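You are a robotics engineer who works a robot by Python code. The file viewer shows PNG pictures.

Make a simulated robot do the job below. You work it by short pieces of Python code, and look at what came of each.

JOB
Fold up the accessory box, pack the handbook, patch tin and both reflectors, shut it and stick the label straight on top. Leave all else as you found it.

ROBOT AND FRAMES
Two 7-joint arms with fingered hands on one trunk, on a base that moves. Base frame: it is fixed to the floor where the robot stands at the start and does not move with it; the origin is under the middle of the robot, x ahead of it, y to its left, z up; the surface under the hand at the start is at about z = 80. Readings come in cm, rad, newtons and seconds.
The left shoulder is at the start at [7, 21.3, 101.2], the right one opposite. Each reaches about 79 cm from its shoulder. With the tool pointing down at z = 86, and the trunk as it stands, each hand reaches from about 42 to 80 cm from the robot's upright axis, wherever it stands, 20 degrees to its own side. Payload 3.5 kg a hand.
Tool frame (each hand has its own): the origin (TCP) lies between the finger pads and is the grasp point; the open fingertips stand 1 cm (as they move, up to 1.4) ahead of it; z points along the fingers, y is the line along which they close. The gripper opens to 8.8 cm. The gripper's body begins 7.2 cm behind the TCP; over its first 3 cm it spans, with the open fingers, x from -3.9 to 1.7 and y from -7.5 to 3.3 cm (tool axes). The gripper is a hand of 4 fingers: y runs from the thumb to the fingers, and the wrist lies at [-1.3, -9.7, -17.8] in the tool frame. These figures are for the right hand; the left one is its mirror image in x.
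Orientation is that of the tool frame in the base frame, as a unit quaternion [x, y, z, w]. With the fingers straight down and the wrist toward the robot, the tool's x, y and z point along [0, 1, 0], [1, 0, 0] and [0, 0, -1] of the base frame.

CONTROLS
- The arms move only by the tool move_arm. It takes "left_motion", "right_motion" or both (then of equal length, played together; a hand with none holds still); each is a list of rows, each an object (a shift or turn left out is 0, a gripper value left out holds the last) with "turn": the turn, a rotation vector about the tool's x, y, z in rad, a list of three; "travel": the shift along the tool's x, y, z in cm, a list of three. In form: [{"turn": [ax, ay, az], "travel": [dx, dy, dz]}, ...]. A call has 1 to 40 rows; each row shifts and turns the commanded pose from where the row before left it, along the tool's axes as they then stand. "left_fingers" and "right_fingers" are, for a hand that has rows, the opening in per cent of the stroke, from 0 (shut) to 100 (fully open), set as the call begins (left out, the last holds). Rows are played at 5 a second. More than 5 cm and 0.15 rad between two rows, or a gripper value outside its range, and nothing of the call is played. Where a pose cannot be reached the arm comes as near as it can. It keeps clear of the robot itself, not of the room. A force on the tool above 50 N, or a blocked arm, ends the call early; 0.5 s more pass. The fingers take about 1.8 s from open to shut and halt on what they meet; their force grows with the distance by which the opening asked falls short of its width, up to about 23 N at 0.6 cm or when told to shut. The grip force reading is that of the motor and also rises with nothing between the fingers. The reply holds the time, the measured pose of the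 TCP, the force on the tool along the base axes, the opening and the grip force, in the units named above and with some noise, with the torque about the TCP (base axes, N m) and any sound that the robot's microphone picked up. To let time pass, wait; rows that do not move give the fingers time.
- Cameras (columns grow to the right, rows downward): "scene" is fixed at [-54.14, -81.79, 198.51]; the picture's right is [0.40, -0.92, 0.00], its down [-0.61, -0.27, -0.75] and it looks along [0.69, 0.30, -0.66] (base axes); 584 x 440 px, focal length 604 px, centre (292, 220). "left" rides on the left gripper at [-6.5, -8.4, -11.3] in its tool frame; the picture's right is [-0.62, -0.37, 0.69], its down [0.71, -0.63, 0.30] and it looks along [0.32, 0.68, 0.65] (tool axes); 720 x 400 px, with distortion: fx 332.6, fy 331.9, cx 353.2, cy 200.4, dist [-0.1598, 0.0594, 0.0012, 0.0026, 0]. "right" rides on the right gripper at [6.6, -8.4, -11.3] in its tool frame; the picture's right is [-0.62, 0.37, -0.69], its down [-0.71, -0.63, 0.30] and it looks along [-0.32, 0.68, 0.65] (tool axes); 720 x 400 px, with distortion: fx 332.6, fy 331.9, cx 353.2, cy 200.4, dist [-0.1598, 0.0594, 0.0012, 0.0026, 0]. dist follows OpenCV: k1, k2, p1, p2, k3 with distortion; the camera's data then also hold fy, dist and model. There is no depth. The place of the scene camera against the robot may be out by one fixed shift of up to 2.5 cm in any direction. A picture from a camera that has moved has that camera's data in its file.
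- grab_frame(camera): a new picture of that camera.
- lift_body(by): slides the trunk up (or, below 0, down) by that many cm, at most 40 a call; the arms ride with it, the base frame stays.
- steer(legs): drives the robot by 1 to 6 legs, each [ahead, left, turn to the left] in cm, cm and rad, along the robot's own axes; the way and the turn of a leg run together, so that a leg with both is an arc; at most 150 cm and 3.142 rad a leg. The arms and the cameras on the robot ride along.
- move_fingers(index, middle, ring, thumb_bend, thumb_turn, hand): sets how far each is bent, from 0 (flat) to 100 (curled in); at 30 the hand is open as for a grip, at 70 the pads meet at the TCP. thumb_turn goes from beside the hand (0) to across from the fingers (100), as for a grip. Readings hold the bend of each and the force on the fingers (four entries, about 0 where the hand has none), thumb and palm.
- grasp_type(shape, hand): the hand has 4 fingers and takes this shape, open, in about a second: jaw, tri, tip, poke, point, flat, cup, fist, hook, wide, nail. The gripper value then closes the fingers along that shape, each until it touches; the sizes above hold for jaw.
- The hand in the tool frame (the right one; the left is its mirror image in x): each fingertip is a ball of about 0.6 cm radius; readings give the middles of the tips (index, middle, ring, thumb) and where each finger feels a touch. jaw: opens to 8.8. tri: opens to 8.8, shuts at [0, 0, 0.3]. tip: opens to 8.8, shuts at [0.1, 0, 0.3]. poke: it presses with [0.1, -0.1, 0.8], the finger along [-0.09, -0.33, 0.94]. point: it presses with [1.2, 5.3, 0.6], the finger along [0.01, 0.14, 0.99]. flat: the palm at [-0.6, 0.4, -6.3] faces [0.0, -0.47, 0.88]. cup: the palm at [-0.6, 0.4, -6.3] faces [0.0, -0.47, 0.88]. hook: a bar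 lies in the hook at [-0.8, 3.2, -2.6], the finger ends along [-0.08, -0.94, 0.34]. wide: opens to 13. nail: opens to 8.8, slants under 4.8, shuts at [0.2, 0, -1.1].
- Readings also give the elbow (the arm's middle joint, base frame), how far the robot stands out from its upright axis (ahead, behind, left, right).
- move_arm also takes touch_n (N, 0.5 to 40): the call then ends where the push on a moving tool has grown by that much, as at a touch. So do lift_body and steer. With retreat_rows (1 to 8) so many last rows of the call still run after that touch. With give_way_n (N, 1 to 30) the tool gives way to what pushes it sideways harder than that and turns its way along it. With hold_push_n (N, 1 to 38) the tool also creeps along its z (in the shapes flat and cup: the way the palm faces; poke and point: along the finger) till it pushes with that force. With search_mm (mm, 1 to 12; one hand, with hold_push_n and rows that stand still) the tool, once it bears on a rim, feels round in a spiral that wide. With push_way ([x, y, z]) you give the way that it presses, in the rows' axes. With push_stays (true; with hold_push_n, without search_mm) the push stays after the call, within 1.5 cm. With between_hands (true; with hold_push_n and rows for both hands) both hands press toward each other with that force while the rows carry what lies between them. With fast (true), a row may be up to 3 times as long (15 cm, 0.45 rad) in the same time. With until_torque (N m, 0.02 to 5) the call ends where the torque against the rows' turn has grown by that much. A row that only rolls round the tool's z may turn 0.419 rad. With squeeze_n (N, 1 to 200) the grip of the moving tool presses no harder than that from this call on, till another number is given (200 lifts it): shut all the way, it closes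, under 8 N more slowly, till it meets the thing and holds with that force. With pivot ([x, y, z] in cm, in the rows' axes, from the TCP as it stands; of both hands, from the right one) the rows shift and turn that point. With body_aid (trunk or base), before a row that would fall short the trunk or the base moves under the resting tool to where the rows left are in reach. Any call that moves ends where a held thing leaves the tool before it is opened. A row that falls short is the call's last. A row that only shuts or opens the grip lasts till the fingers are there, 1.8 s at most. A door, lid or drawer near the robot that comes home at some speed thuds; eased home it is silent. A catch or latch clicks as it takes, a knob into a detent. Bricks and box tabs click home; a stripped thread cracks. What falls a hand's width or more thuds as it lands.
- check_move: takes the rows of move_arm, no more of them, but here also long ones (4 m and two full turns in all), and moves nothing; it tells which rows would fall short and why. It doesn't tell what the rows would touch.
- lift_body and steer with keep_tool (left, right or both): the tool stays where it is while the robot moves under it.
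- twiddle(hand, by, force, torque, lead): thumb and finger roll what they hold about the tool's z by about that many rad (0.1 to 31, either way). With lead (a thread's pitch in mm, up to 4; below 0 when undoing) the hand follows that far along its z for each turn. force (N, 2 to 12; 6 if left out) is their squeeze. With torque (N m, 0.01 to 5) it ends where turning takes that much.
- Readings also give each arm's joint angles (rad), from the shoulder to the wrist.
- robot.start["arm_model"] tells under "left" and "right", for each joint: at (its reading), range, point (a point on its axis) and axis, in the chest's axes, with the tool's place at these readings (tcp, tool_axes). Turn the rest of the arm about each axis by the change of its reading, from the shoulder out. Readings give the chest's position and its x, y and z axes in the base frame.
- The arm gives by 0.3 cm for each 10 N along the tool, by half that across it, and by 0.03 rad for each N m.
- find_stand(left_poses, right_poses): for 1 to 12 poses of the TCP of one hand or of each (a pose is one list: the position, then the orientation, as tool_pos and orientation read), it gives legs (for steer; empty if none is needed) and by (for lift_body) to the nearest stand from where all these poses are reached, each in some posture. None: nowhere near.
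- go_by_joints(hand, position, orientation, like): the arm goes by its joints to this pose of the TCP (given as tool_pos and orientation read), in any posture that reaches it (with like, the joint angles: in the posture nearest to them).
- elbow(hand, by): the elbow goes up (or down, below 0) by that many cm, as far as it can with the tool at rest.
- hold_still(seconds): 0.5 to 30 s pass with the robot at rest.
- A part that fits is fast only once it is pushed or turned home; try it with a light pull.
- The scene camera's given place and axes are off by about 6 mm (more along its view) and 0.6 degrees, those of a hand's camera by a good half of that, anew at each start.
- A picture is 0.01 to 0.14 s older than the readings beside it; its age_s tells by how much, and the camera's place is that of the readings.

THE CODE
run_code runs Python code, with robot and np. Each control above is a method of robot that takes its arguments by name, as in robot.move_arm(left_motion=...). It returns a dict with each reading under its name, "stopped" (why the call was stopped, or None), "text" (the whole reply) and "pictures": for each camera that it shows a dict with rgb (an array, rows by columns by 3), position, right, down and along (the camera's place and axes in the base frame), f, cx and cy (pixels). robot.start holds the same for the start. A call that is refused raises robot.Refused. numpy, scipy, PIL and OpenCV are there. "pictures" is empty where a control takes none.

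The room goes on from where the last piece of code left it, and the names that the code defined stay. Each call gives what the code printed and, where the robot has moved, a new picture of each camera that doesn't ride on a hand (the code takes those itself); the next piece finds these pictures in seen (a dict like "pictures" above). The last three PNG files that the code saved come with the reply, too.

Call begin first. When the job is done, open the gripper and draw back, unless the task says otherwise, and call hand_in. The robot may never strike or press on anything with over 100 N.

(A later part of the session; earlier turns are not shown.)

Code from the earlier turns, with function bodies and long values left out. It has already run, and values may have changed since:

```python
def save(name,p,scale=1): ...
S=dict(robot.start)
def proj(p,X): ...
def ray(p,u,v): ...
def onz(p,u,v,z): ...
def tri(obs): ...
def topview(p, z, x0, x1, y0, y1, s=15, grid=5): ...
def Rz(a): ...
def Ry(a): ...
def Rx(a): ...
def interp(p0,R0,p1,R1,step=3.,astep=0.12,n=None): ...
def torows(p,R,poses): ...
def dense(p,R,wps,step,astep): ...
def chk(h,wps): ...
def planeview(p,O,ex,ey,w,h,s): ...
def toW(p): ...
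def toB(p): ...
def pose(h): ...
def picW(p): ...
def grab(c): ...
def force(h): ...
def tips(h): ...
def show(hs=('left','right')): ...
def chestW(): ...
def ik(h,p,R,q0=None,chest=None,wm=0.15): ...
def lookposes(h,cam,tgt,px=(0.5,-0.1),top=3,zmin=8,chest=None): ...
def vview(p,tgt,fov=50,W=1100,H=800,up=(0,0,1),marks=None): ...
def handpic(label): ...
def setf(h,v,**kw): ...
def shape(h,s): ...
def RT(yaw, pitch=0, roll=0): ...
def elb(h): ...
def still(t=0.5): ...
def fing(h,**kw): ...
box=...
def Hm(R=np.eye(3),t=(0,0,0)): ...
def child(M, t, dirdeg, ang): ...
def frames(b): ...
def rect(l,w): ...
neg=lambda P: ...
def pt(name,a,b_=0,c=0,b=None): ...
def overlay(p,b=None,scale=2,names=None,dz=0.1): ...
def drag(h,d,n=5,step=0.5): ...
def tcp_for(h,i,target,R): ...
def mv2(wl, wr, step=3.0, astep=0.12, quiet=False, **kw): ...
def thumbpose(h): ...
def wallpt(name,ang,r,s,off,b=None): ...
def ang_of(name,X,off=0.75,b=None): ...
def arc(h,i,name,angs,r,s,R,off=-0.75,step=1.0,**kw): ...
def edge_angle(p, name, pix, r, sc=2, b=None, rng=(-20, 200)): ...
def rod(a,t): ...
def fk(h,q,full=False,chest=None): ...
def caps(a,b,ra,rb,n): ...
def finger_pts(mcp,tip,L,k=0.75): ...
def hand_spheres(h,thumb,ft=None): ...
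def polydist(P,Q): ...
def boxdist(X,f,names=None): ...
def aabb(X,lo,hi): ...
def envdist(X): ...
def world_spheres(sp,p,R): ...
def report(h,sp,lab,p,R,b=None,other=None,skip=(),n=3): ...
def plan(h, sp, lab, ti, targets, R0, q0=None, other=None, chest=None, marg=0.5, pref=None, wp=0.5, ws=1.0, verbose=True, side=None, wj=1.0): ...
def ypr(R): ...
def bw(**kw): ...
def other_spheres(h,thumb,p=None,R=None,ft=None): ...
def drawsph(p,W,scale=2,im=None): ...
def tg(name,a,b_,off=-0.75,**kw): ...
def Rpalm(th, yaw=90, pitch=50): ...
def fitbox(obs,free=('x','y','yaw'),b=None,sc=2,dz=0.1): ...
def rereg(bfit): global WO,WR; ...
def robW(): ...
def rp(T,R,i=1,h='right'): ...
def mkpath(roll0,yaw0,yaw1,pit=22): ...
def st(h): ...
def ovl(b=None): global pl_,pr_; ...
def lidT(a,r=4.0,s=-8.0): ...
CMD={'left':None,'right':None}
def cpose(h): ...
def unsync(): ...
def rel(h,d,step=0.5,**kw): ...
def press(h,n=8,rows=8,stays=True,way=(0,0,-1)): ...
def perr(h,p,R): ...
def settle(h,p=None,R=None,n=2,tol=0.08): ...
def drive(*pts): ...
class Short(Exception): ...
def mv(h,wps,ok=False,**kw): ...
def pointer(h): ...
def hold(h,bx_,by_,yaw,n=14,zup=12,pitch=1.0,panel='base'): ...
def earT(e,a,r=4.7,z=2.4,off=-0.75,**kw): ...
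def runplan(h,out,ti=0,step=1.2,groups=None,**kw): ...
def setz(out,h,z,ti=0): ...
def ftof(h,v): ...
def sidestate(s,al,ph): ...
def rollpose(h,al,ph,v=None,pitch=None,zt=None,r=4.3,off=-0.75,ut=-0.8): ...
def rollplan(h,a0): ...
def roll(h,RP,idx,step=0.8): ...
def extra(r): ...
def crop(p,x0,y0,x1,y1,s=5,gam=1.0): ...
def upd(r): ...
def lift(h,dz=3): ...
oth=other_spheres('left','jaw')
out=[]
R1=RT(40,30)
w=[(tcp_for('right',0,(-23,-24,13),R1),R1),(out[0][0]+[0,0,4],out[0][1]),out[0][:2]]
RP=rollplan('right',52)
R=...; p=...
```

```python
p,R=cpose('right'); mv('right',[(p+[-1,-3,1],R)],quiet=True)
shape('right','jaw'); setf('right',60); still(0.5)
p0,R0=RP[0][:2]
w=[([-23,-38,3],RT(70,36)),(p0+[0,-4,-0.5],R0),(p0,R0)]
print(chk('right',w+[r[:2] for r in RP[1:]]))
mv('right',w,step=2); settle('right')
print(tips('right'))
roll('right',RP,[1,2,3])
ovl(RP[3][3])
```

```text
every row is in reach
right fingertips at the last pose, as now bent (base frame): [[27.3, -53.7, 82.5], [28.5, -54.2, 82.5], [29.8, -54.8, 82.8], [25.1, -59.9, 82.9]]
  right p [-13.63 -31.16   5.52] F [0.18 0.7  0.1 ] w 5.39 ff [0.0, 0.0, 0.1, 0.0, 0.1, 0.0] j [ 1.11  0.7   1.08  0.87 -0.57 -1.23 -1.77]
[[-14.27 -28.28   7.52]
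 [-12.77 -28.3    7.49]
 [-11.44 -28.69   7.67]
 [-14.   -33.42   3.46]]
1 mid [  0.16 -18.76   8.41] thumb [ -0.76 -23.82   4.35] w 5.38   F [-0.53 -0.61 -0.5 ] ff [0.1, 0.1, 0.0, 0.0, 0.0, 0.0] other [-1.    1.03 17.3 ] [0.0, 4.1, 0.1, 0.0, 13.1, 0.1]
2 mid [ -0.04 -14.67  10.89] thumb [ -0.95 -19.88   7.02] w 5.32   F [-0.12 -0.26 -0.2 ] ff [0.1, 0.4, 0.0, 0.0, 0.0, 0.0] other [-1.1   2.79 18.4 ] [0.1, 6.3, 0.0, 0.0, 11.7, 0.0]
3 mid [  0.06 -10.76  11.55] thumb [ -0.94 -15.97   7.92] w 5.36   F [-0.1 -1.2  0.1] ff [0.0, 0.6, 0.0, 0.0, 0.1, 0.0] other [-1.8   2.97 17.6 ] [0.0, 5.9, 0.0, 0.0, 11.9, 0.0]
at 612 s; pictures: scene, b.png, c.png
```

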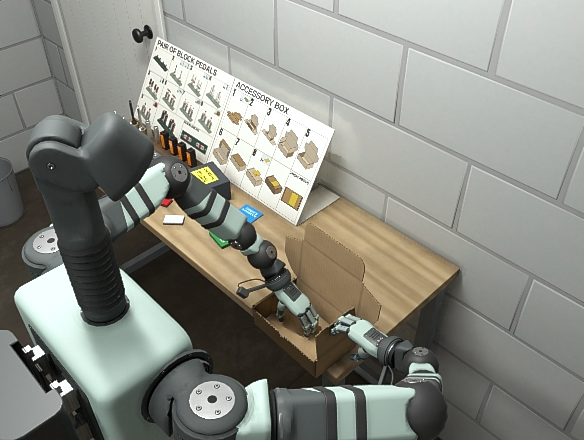

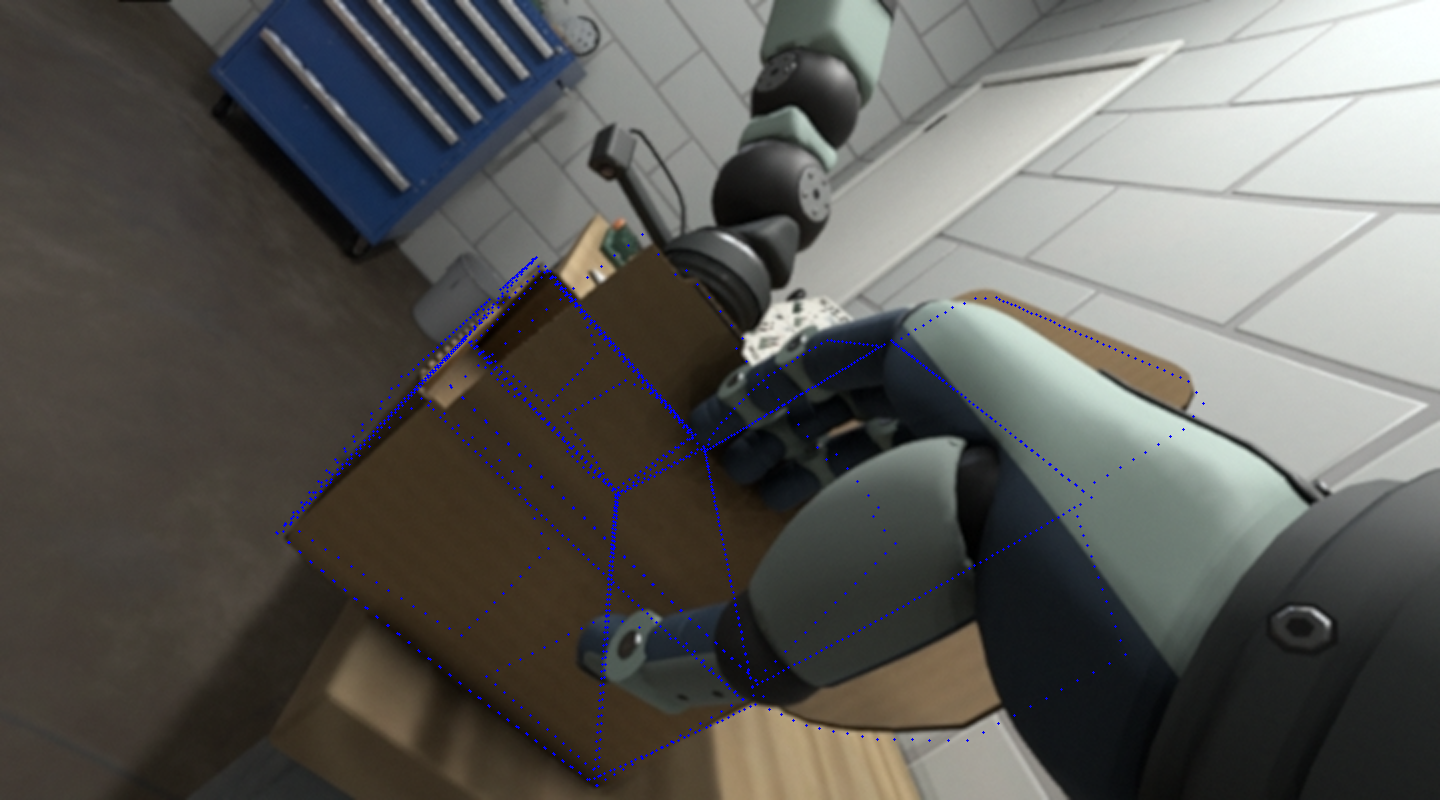

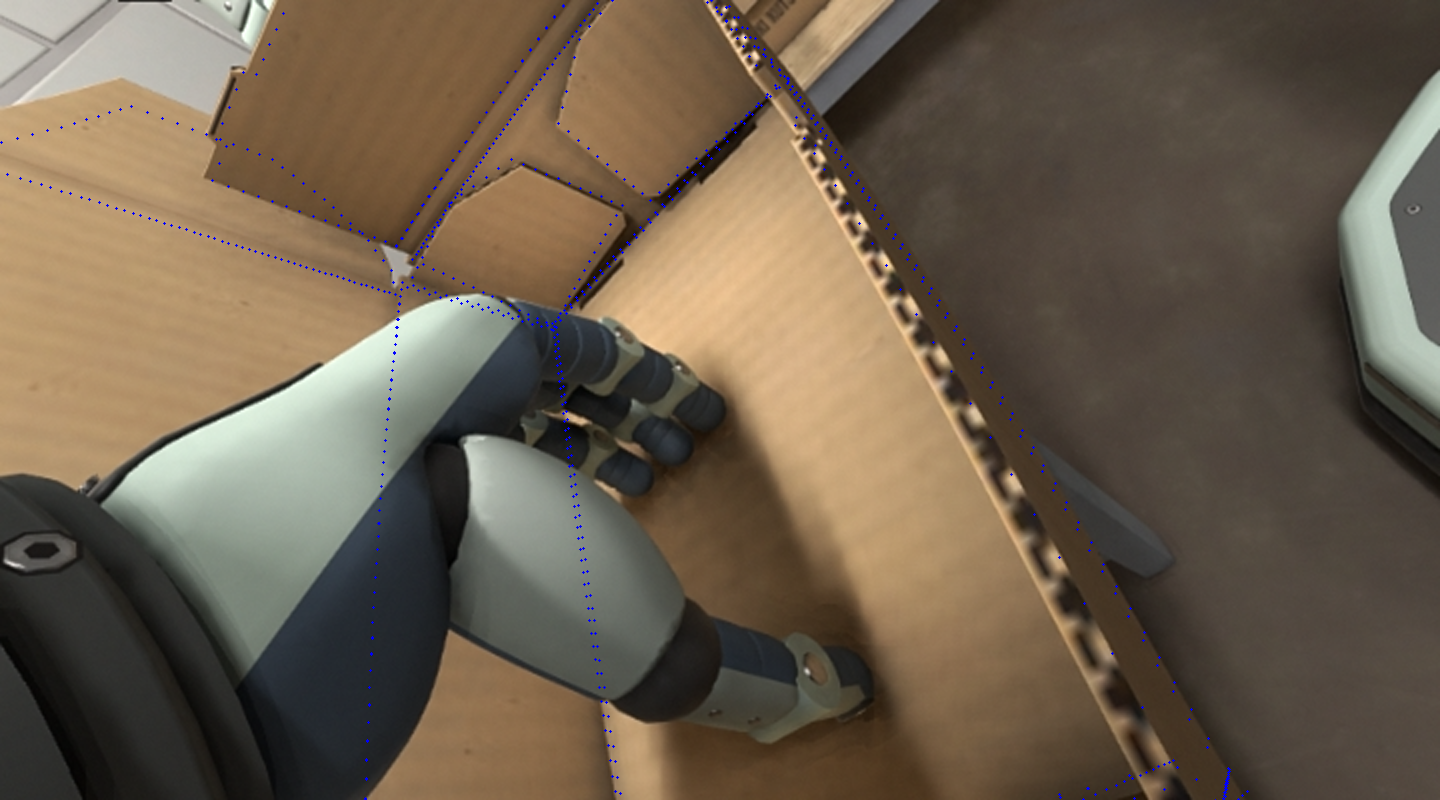

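```python
roll('right',RP,[4,5,6])
ovl(RP[6][3])
```

```text
4 mid [ 0.11 -8.17 11.15] thumb [ -0.77 -13.65   7.68] w 5.29   F [ 0.57 -1.6   0.8 ] ff [1.9, 0.3, 0.1, 0.0, 0.0, 0.0] other [-1.97  1.96 18.7 ] [0.1, 6.4, 0.1, 0.0, 11.7, 0.0]
5 mid [-0.3  -6.66  9.71] thumb [ -1.08 -12.22   6.44] w 5.47   F [ 0.42 -0.59  2.1 ] ff [0.0, 2.3, 0.1, 0.0, 0.0, 0.1] other [-0.49  2.58 17.7 ] [0.0, 7.4, 0.0, 0.1, 10.5, 0.0]
6 mid [ 0.06 -5.59  7.81] thumb [ -0.88 -11.32   4.71] w 5.42   F [ 0.6  -1.38  1.9 ] ff [0.0, 1.7, 0.1, 0.0, 0.5, 0.0] other [-0.76  1.85 17.8 ] [0.0, 3.9, 0.0, 0.0, 13.8, 0.1]
at 616 s; pictures: scene, b.png, c.png
```

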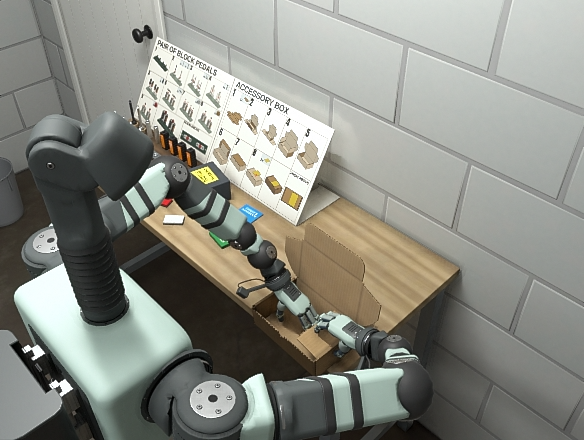

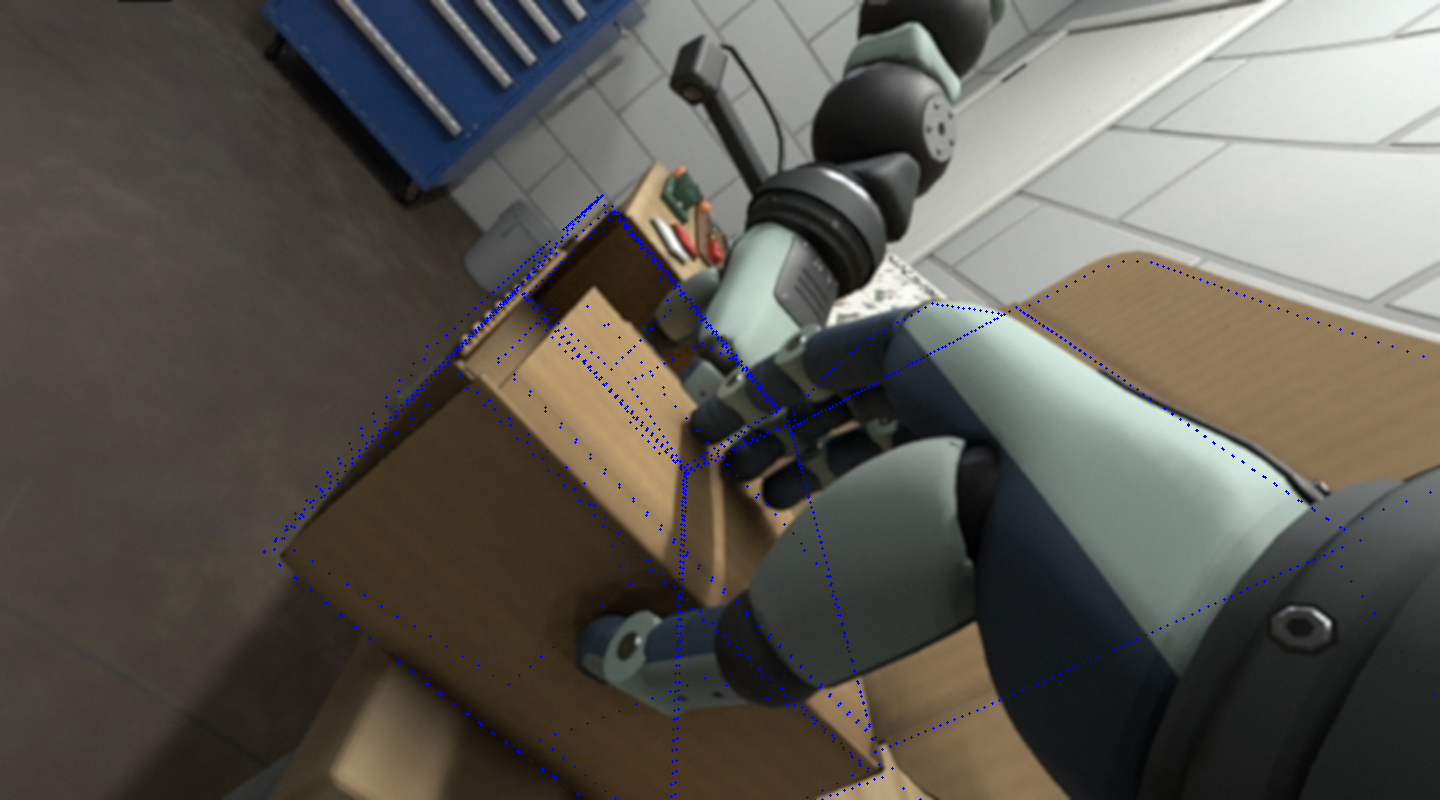

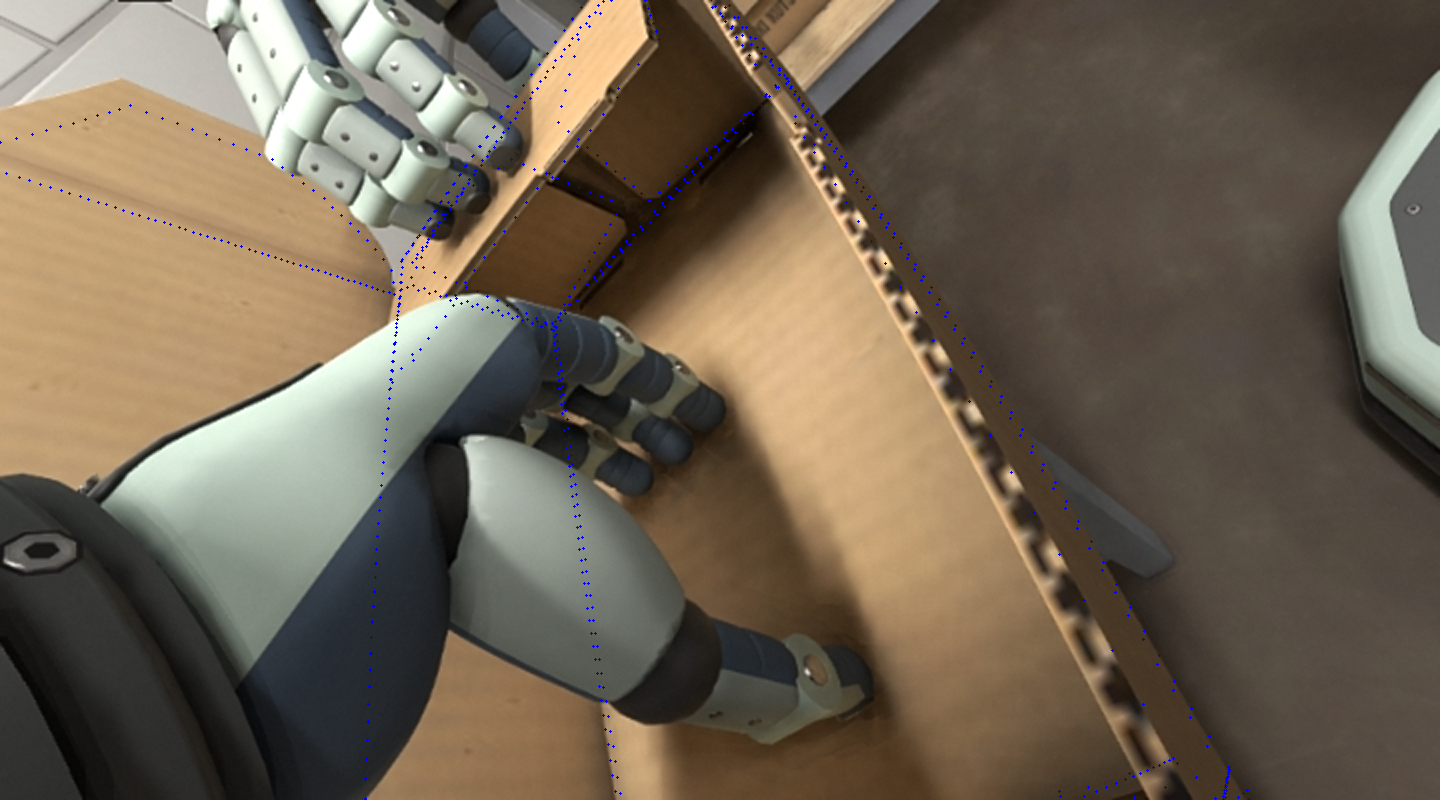

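```python
roll('right',RP,[7,8,9,10])
ovl(RP[10][3])
```

```text
7 mid [-0.06 -6.01  6.02] thumb [ -0.83 -11.4    4.49] w 4.18   F [ 0.75 -2.71  3.3 ] ff [1.1, 1.5, 0.1, 0.1, 4.5, 0.1] other [-0.83  2.04 17.8 ] [0.0, 6.3, 0.1, 0.1, 12.0, 0.0]
8 mid [-0.06 -6.2   4.61] thumb [ -0.83 -11.76   3.89] w 4.1   F [0.9  0.74 2.7 ] ff [1.7, 0.1, 1.0, 0.0, 0.1, 0.0] other [-0.36  2.52 17.5 ] [0.0, 4.6, 0.0, 0.0, 12.9, 0.0]
9 mid [-0.05 -7.19  3.38] thumb [ -1.07 -11.53   3.29] w 3.36   F [-0.34  1.26  1.5 ] ff [2.3, 0.2, 0.1, 0.0, 1.9, 0.1] other [-0.73  1.76 17.  ] [0.1, 4.2, 0.0, 0.0, 13.2, 0.1]
10 mid [-0.17 -8.25  2.69] thumb [ -1.18 -11.43   2.95] w 2.61   F [-0.81 -4.    3.2 ] ff [2.5, 0.2, 0.0, 0.0, 6.5, 0.1] other [-1.72  2.15 16.6 ] [0.0, 5.0, 0.0, 0.0, 12.4, 0.0]
at 620 s; pictures: scene, b.png, c.png
```

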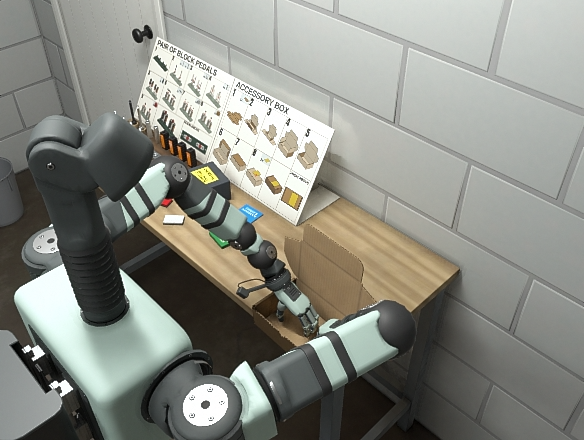

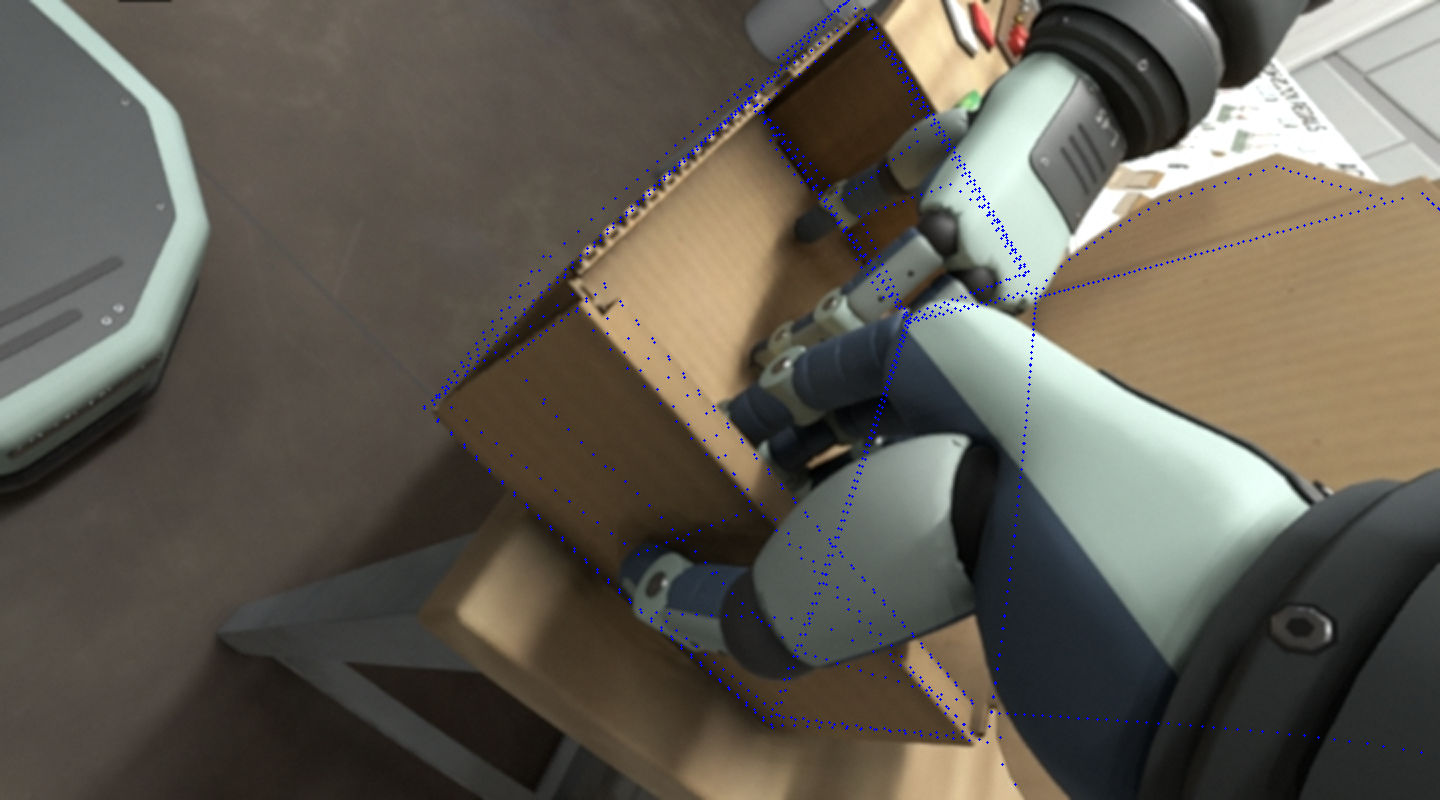

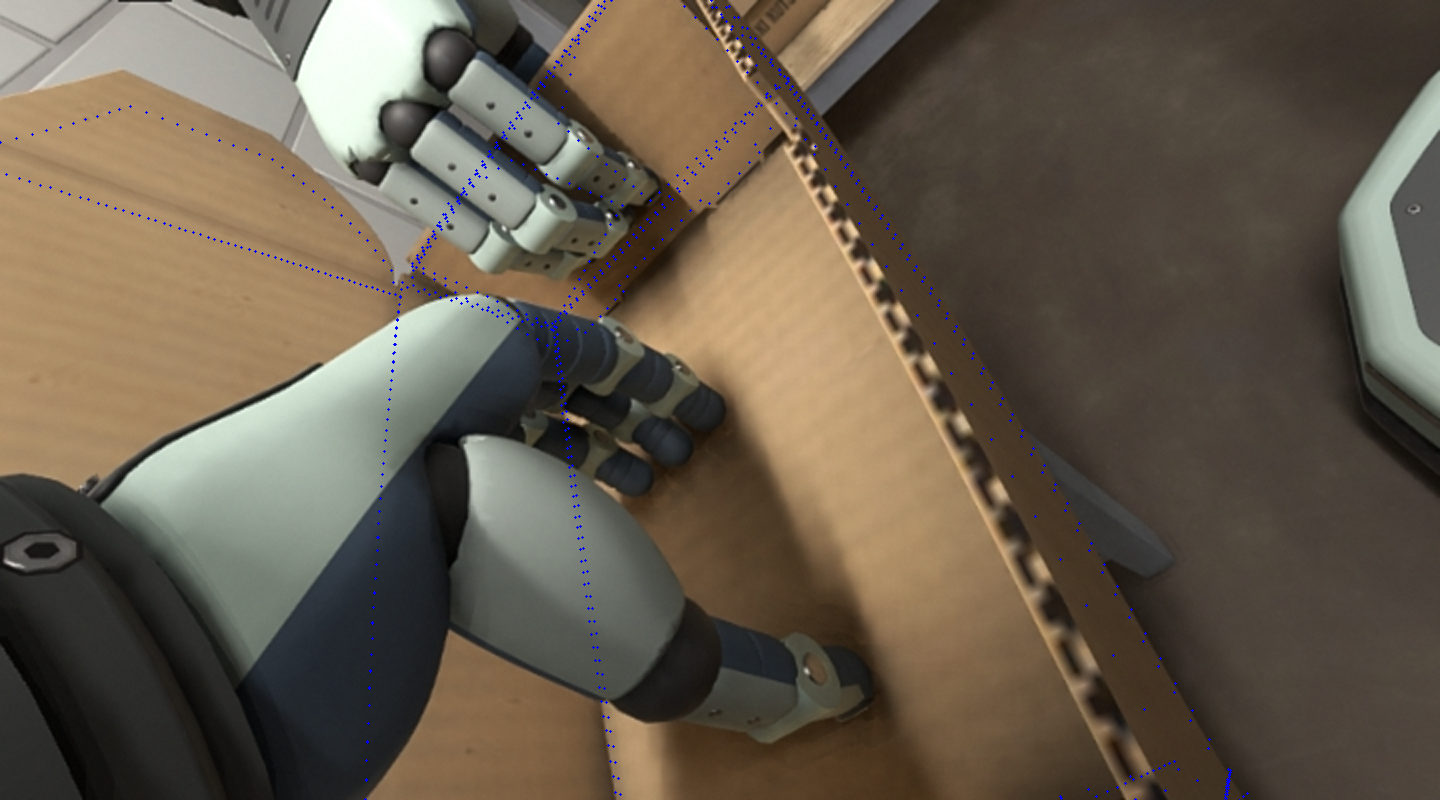

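```python
p,R,v,b=RP[11]
mv('right',[(p+[0,-0.1,0],R)],step=0.3,astep=0.03,fingers=14,squeeze_n=15,ok=True); 
M=np.linalg.inv(frames(box)['base']); print((np.c_[tips('right'),np.ones(4)]@M.T)[:,:3],S['right_width']); st('right')
setf('right',6); still(0.8); print((np.c_[tips('right'),np.ones(4)]@M.T)[:,:3],S['right_width']); st('right')
pl_=grab('left'); save('a.png',crop(pl_,400,0,900,400,4))
```

```text
right p [-13.12 -18.32   3.22] F [-0.3   0.85  8.9 ] w 1.95 ff [10.1, 4.9, 0.1, 0.1, 12.3, 0.1] j [ 1.68  0.26  0.59  1.39  0.03 -0.4  -1.73]
[[ -1.5   -8.53   2.64]
 [ -0.09  -8.51   2.76]
 [  1.29  -8.41   3.1 ]
 [ -1.16 -11.32   2.98]] 1.95
   F [-0.3   0.85  8.9 ] ff [10.1, 4.9, 0.1, 0.1, 12.3, 0.1] other [-0.25  1.29 17.4 ] [0.1, 5.4, 0.1, 0.0, 11.9, 0.0]
[[ -1.49  -8.57   2.61]
 [ -0.13  -8.45   2.74]
 [  1.29  -8.44   3.07]
 [ -1.07 -11.31   2.97]] 2.08
   F [0.52 0.93 8.6 ] ff [11.0, 3.5, 0.3, 0.0, 12.0, 0.0] other [-0.43  1.23 16.5 ] [0.0, 3.2, 0.1, 0.0, 14.1, 0.1]
at 622 s; pictures: scene, a.png
```

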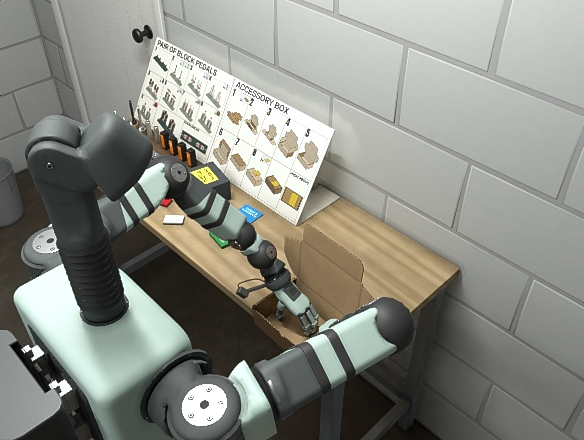

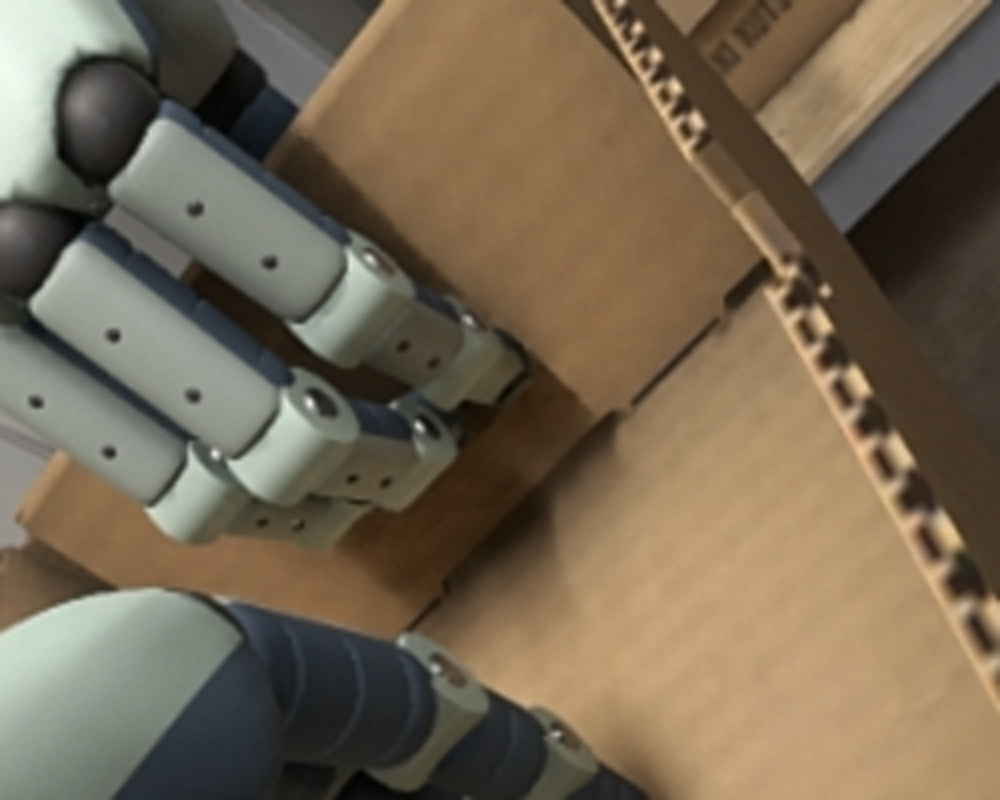

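```python
def bt(h):
    M=np.linalg.inv(frames(box)['base']); return (np.c_[tips(h),np.ones(4)]@M.T)[:,:3]
for k in range(4):
    rel('right',[0,-0.05,0.2],ok=True,quiet=True); print(bt('right')[[0,1,3]].round(2).tolist(),S['right_width']); st('right')
    if S['right_width']<1.4 or force('right')[2]<-1.5: break
pl_=grab('left'); save('a.png',crop(pl_,400,0,900,400,4))
```

```text
[[-1.62, -8.7, 2.6], [-0.25, -8.58, 2.72], [-1.19, -11.44, 2.96]] 2.08
   F [-0.1   3.57  4.5 ] ff [10.6, 3.5, 0.1, 0.0, 10.6, 0.0] other [-0.22  0.03 17.6 ] [0.0, 2.5, 0.0, 0.1, 15.0, 0.1]
[[-1.48, -8.7, 2.68], [-0.12, -8.59, 2.8], [-0.98, -11.44, 3.03]] 1.99
   F [1.11 3.15 1.4 ] ff [9.4, 3.5, 0.3, 0.1, 9.2, 0.0] other [-2.01  1.2  17.4 ] [0.0, 6.2, 0.0, 0.0, 11.3, 0.0]
[[-1.62, -8.74, 2.69], [-0.21, -8.69, 2.87], [-1.14, -11.32, 3.03]] 1.91
   F [ 0.57  3.49 -0.1 ] ff [8.2, 3.3, 0.0, 0.1, 8.1, 0.0] other [-0.5  2.9 18.4] [0.1, 5.8, 0.0, 0.0, 12.6, 0.1]
[[-1.57, -9.07, 2.75], [-0.19, -8.89, 2.88], [-1.2, -11.47, 3.07]] 1.76
   F [-0.15  4.61  0.1 ] ff [7.5, 3.5, 0.0, 0.0, 8.2, 0.0] other [-0.78  1.   18.6 ] [0.0, 2.5, 0.0, 0.0, 15.8, 0.1]
at 625 s; pictures: scene, a.png
```

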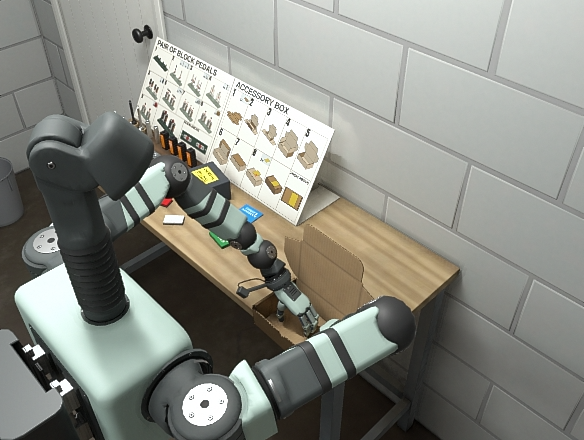

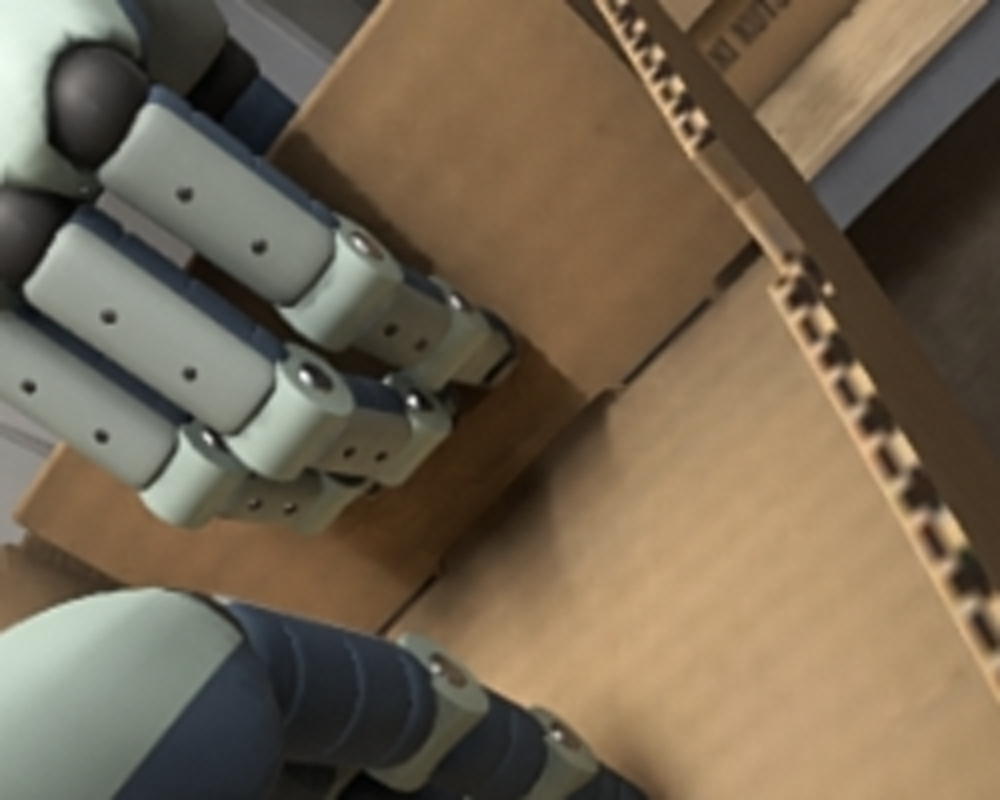

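```python
for k in range(5):
    rel('right',[0,-0.03,0.15],ok=True,quiet=True,fingers=3,squeeze_n=20); print(bt('right')[[0,1,3]].round(2).tolist(),S['right_width']); st('right')
    if S['right_width']<1.2 or force('right')[2]<-2.5: break
pl_=grab('left'); save('a.png',crop(pl_,400,0,900,400,4))
```

```text
[[-1.47, -9.93, 2.99], [-0.13, -9.8, 3.07], [-1.03, -11.41, 3.15]] 1.3
   F [-0.43 -0.58 -0.9 ] ff [7.9, 3.2, 0.0, 0.0, 11.4, 0.0] other [-0.97  2.73 19.3 ] [0.0, 6.9, 0.0, 0.0, 11.9, 0.1]
[[-1.3, -9.72, 3.16], [0.14, -9.62, 3.14], [-0.85, -11.31, 3.37]] 0.72
   F [ 1.34  1.01 -1.8 ] ff [10.7, 4.6, 0.1, 0.0, 14.5, 0.0] other [-2.34  3.31 18.7 ] [0.0, 6.3, 0.0, 0.0, 13.4, 0.0]
at 627 s; pictures: scene, a.png
```

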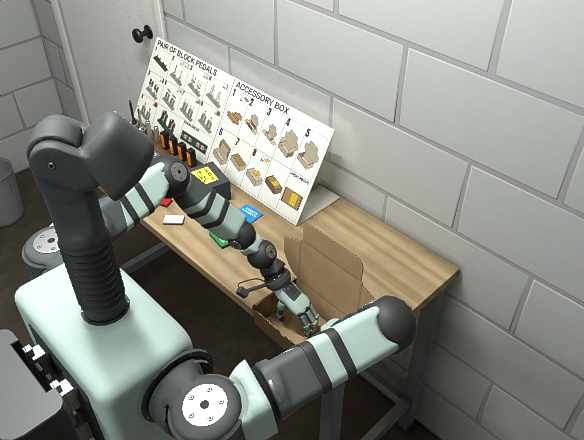

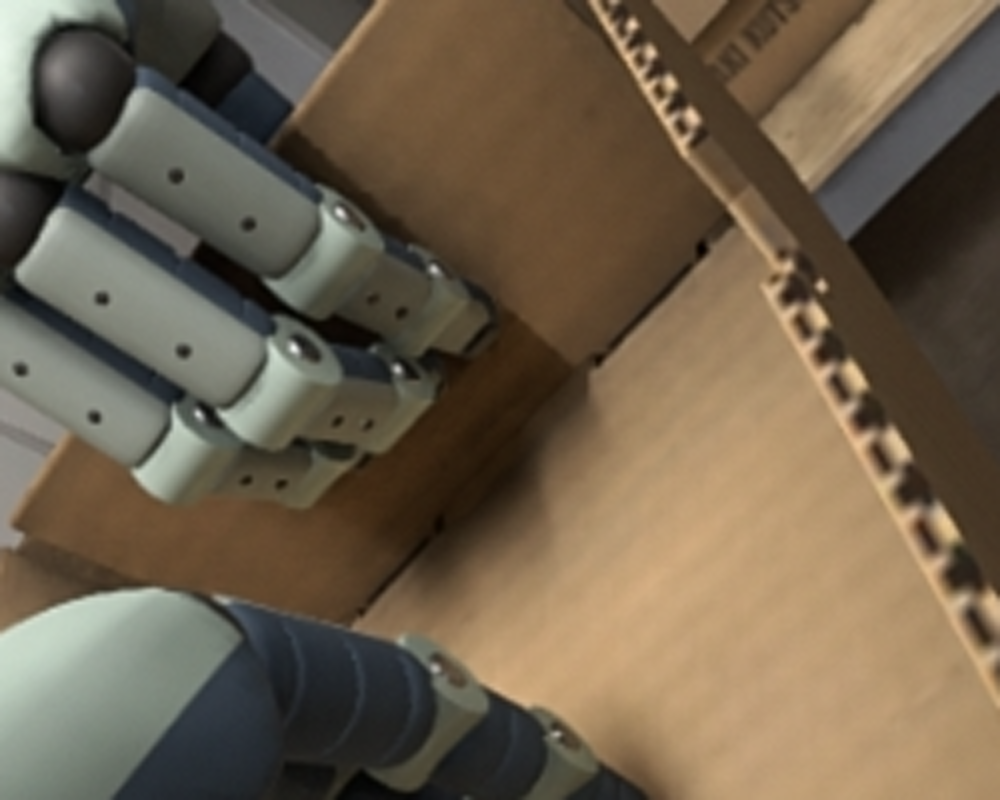

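```python
for k in range(4):
    rel('right',[0,0,-0.25],ok=True,quiet=True); print(bt('right')[[0,1,3]].round(2).tolist(),S['right_width']); st('right')
    if force('right')[2]>5: break
rel('right',[0,0,0.3],ok=True,quiet=True)
setf('right',25); still(0.6); print(bt('right').round(2).tolist()); st('right')
setf('right',40); still(0.6); st('right')
pl_=grab('left'); save('a.png',crop(pl_,400,0,900,400,4))
```

```text
[[-1.39, -9.75, 3.01], [0.12, -9.67, 3.02], [-0.91, -11.55, 3.22]] 0.62
   F [-0.09 -0.03 -0.9 ] ff [7.6, 3.6, 0.1, 0.1, 11.4, 0.1] other [-0.35  3.38 17.8 ] [0.0, 7.7, 0.1, 0.1, 9.7, 0.0]
[[-1.47, -9.75, 2.76], [0.04, -9.67, 2.76], [-1.09, -11.37, 2.99]] 0.73
   F [0.48 1.65 1.2 ] ff [9.6, 5.6, 0.1, 0.0, 13.1, 0.0] other [ 0.59  0.74 16.7 ] [0.0, 2.6, 0.0, 0.0, 14.4, 0.0]
[[-1.4, -9.82, 2.83], [-0.12, -9.58, 2.87], [-1.02, -11.43, 3.04]] 0.73
   F [0.02 2.34 4.7 ] ff [10.4, 6.6, 0.4, 0.1, 14.9, 0.0] other [-0.02 -0.54 17.6 ] [0.0, 3.1, 0.1, 0.0, 13.9, 0.0]
[[-1.36, -9.89, 2.73], [0.05, -9.85, 2.93], [-0.98, -11.5, 2.94]] 0.76
   F [-2.18  1.35 11.1 ] ff [10.9, 6.8, 0.3, 0.0, 16.1, 0.0] other [ 1.02 -1.97 17.2 ] [0.0, 2.9, 0.0, 0.1, 14.2, 0.1]
[[-1.44, -8.9, 2.74], [-0.01, -8.83, 2.66], [1.29, -8.82, 2.92], [-0.99, -12.34, 3.05]]
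   F [ 0.29 -0.53  0.2 ] ff [0.1, 0.0, 0.0, 0.1, 0.0, 0.0] other [-0.69 -0.46 19.  ] [0.0, 2.7, 0.0, 0.0, 15.4, 0.0]
   F [-0.01  0.63 -0.1 ] ff [0.0, 0.0, 0.0, 0.0, 0.0, 0.1] other [-0.78 -0.49 19.7 ] [0.0, 5.1, 0.0, 0.1, 13.6, 0.1]
at 637 s; pictures: scene, a.png
```

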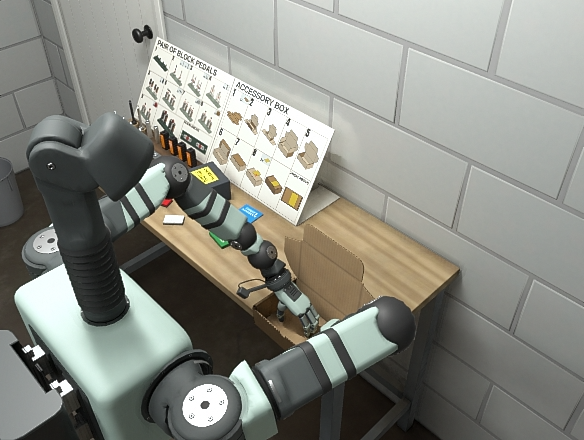

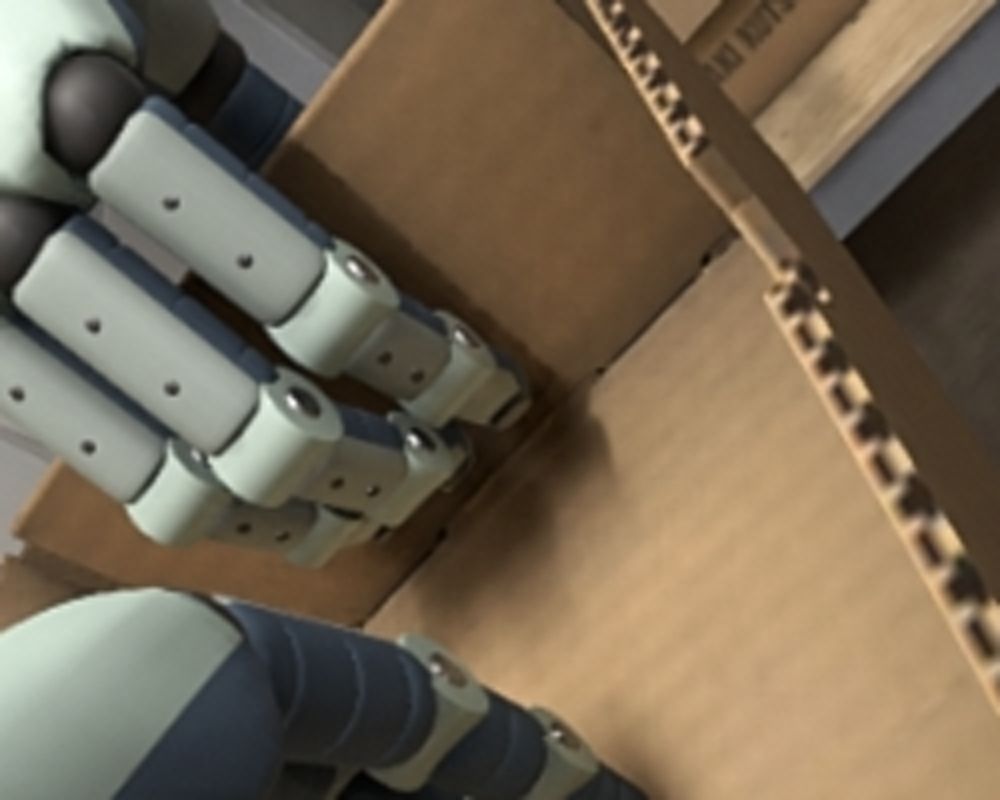

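```python
box.update(R=90,R2=90,R3=90,BR=90,FR=90)
p,R=pose('right'); CMD['right']=None
tgt=pt('base',-0.5,-10.55); 
mv('right',[([tgt[0],tgt[1],3.4],RT(90+box['yaw'],-2))],step=0.5,quiet=True)
setf('right',0,squeeze_n=12); still(0.5); print(bt('right').round(2).tolist(),S['right_width']); st('right')
lift('left',1.0); st('right')
mv('left',[(pose('left')[0]+[0,0,11],None)],step=2,quiet=True,ok=True)
mv('left',[([-15.9,14,17],RT(-25))],quiet=True,ok=True); show()
ovl()
```

```text
[[-1.1, -9.68, 2.66], [0.41, -9.52, 2.6], [1.8, -9.51, 2.98], [-0.6, -11.29, 2.77]] 0.67
   F [-0.57  1.6   0.3 ] ff [5.9, 3.6, 1.4, 0.0, 9.6, 0.1] other [ 0.21 -0.88 19.1 ] [0.0, 4.4, 0.0, 0.1, 14.9, 0.0]
   F [-0.24 -0.51  0.1 ] ff [5.9, 3.2, 1.2, 0.0, 10.2, 0.0] other [-0.18 -0.7  -0.1 ] [0.1, 0.0, 0.1, 0.0, 0.1, 0.0]
  left p [-15.98  14.41  16.93] F [-0.44  0.05  0.6 ] w 6.43 ff [0.1, 0.0, 0.0, 0.1, 0.1, 0.1] j [ 2.44  1.06  0.31  2.2   0.42  0.26 -1.11]
  right p [-12.69 -18.96   3.06] F [ 0.01 -0.32  0.2 ] w 0.75 ff [5.7, 3.6, 1.0, 0.0, 10.1, 0.1] j [ 1.68  0.28  0.58  1.37  0.01 -0.44 -1.74]
at 646 s; pictures: scene, b.png, c.png
```

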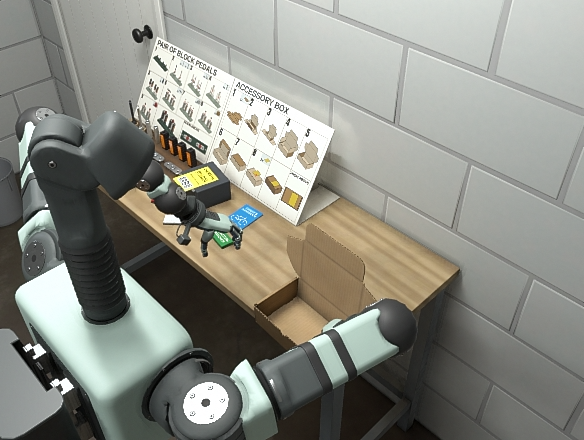

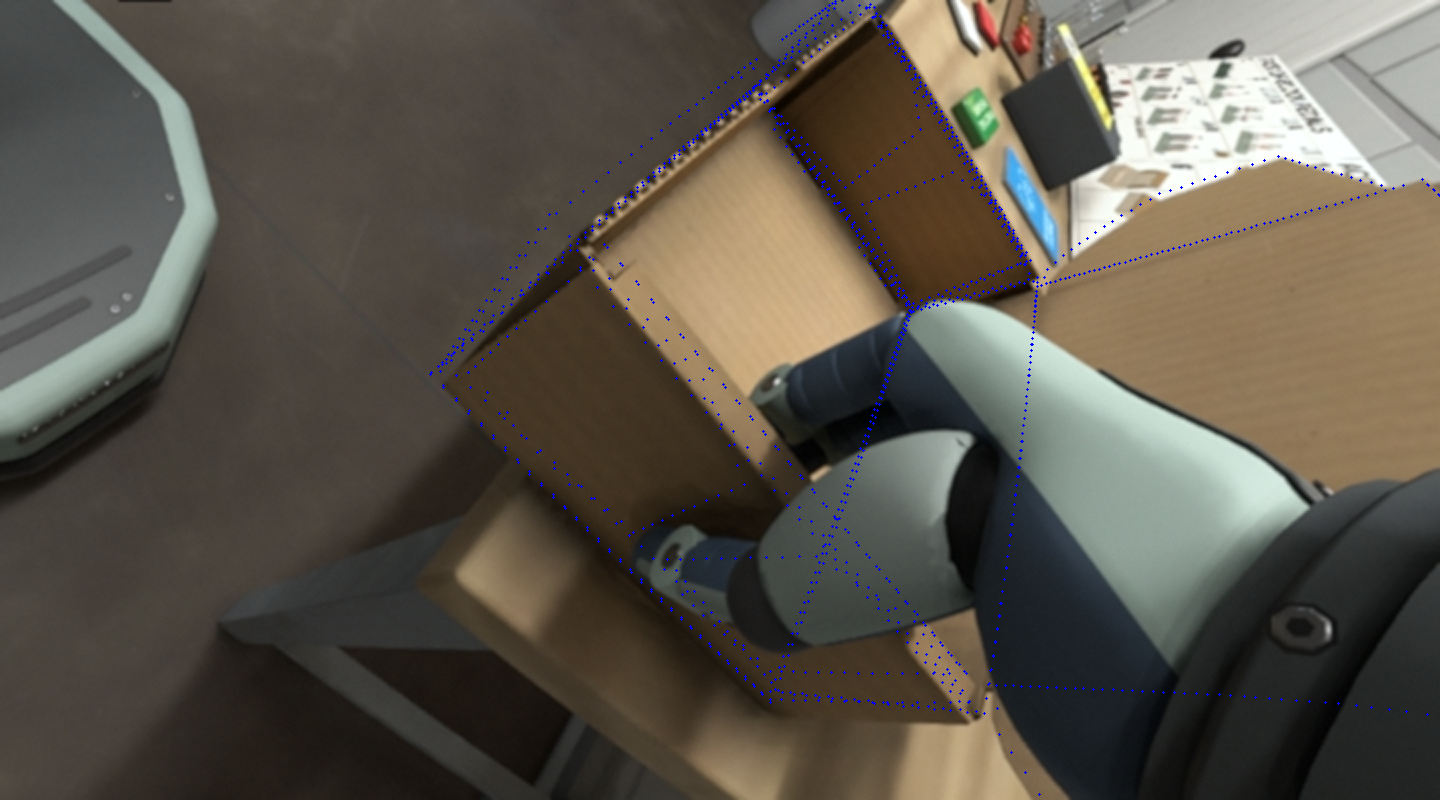

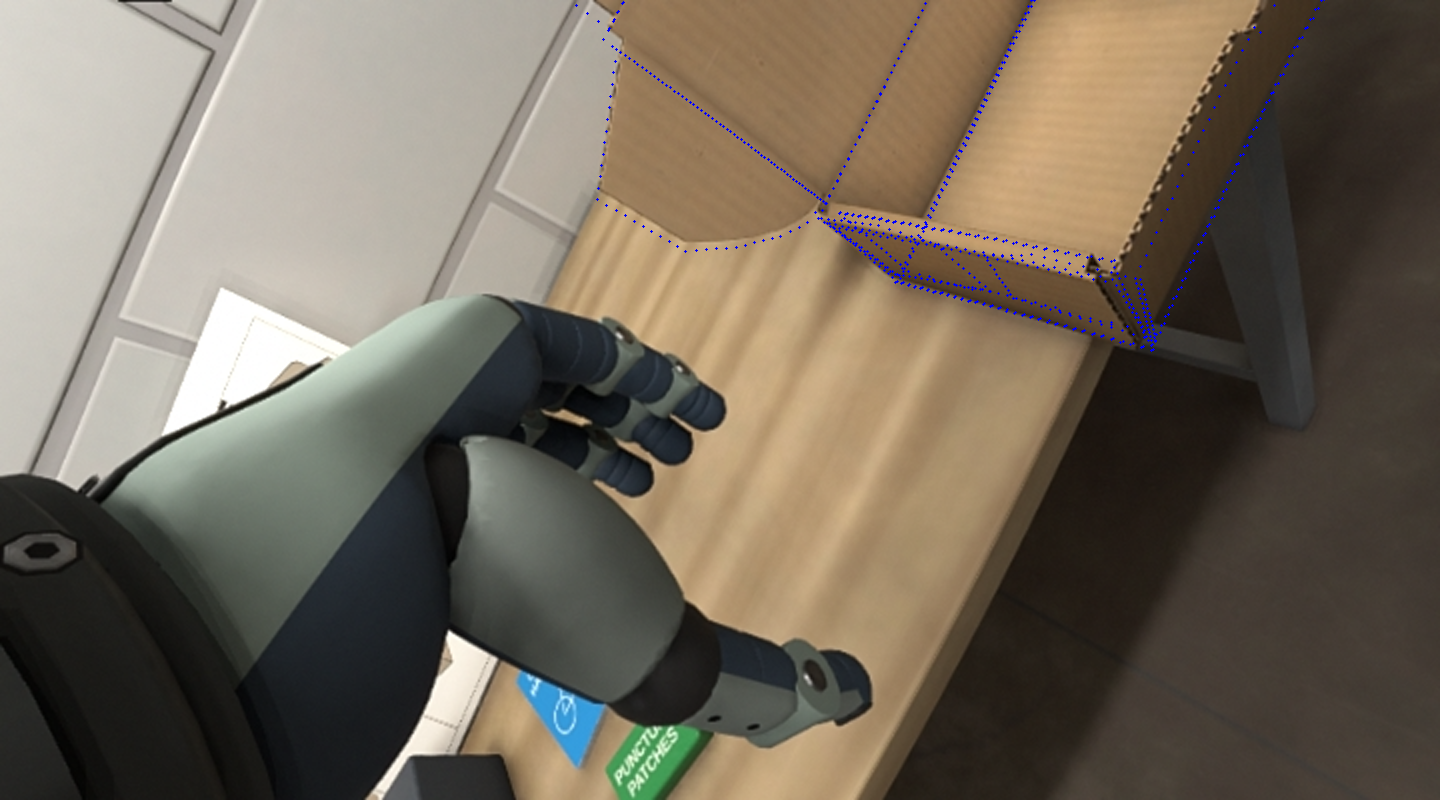

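```python
def carrybox(h,cx,cy,yaw,step=0.8,dz=0.0):
    p,R=cpose(h); dR=Rz(yaw-box['yaw']); c=np.array([cx,cy,box['c'][2]])
    p2=c+dR@(p-box['c']); p2[2]+=dz
    print(chk(h,[(p2,dR@R)]).split('\n')[0])
    mv(h,[(p2,dR@R)],step=step,astep=0.02); box['c']=c; box['yaw']=yaw
carrybox('right',-6,-1,0)
st('right')
box['F']=88
ovl()
```

```text
every row is in reach
  right p [ -6.31 -11.41   3.06] F [-0.27 -0.73  1.3 ] w 0.74 ff [5.6, 3.0, 1.0, 0.0, 10.0, 0.0] j [ 1.5  -0.02  0.63  0.81  0.03 -0.72 -1.66]
   F [-0.27 -0.73  1.3 ] ff [5.6, 3.0, 1.0, 0.0, 10.0, 0.0] other [ 0.56  0.52 -1.4 ] [0.1, 0.0, 0.0, 0.0, 0.1, 0.0]
at 649 s; pictures: scene, b.png, c.png
```

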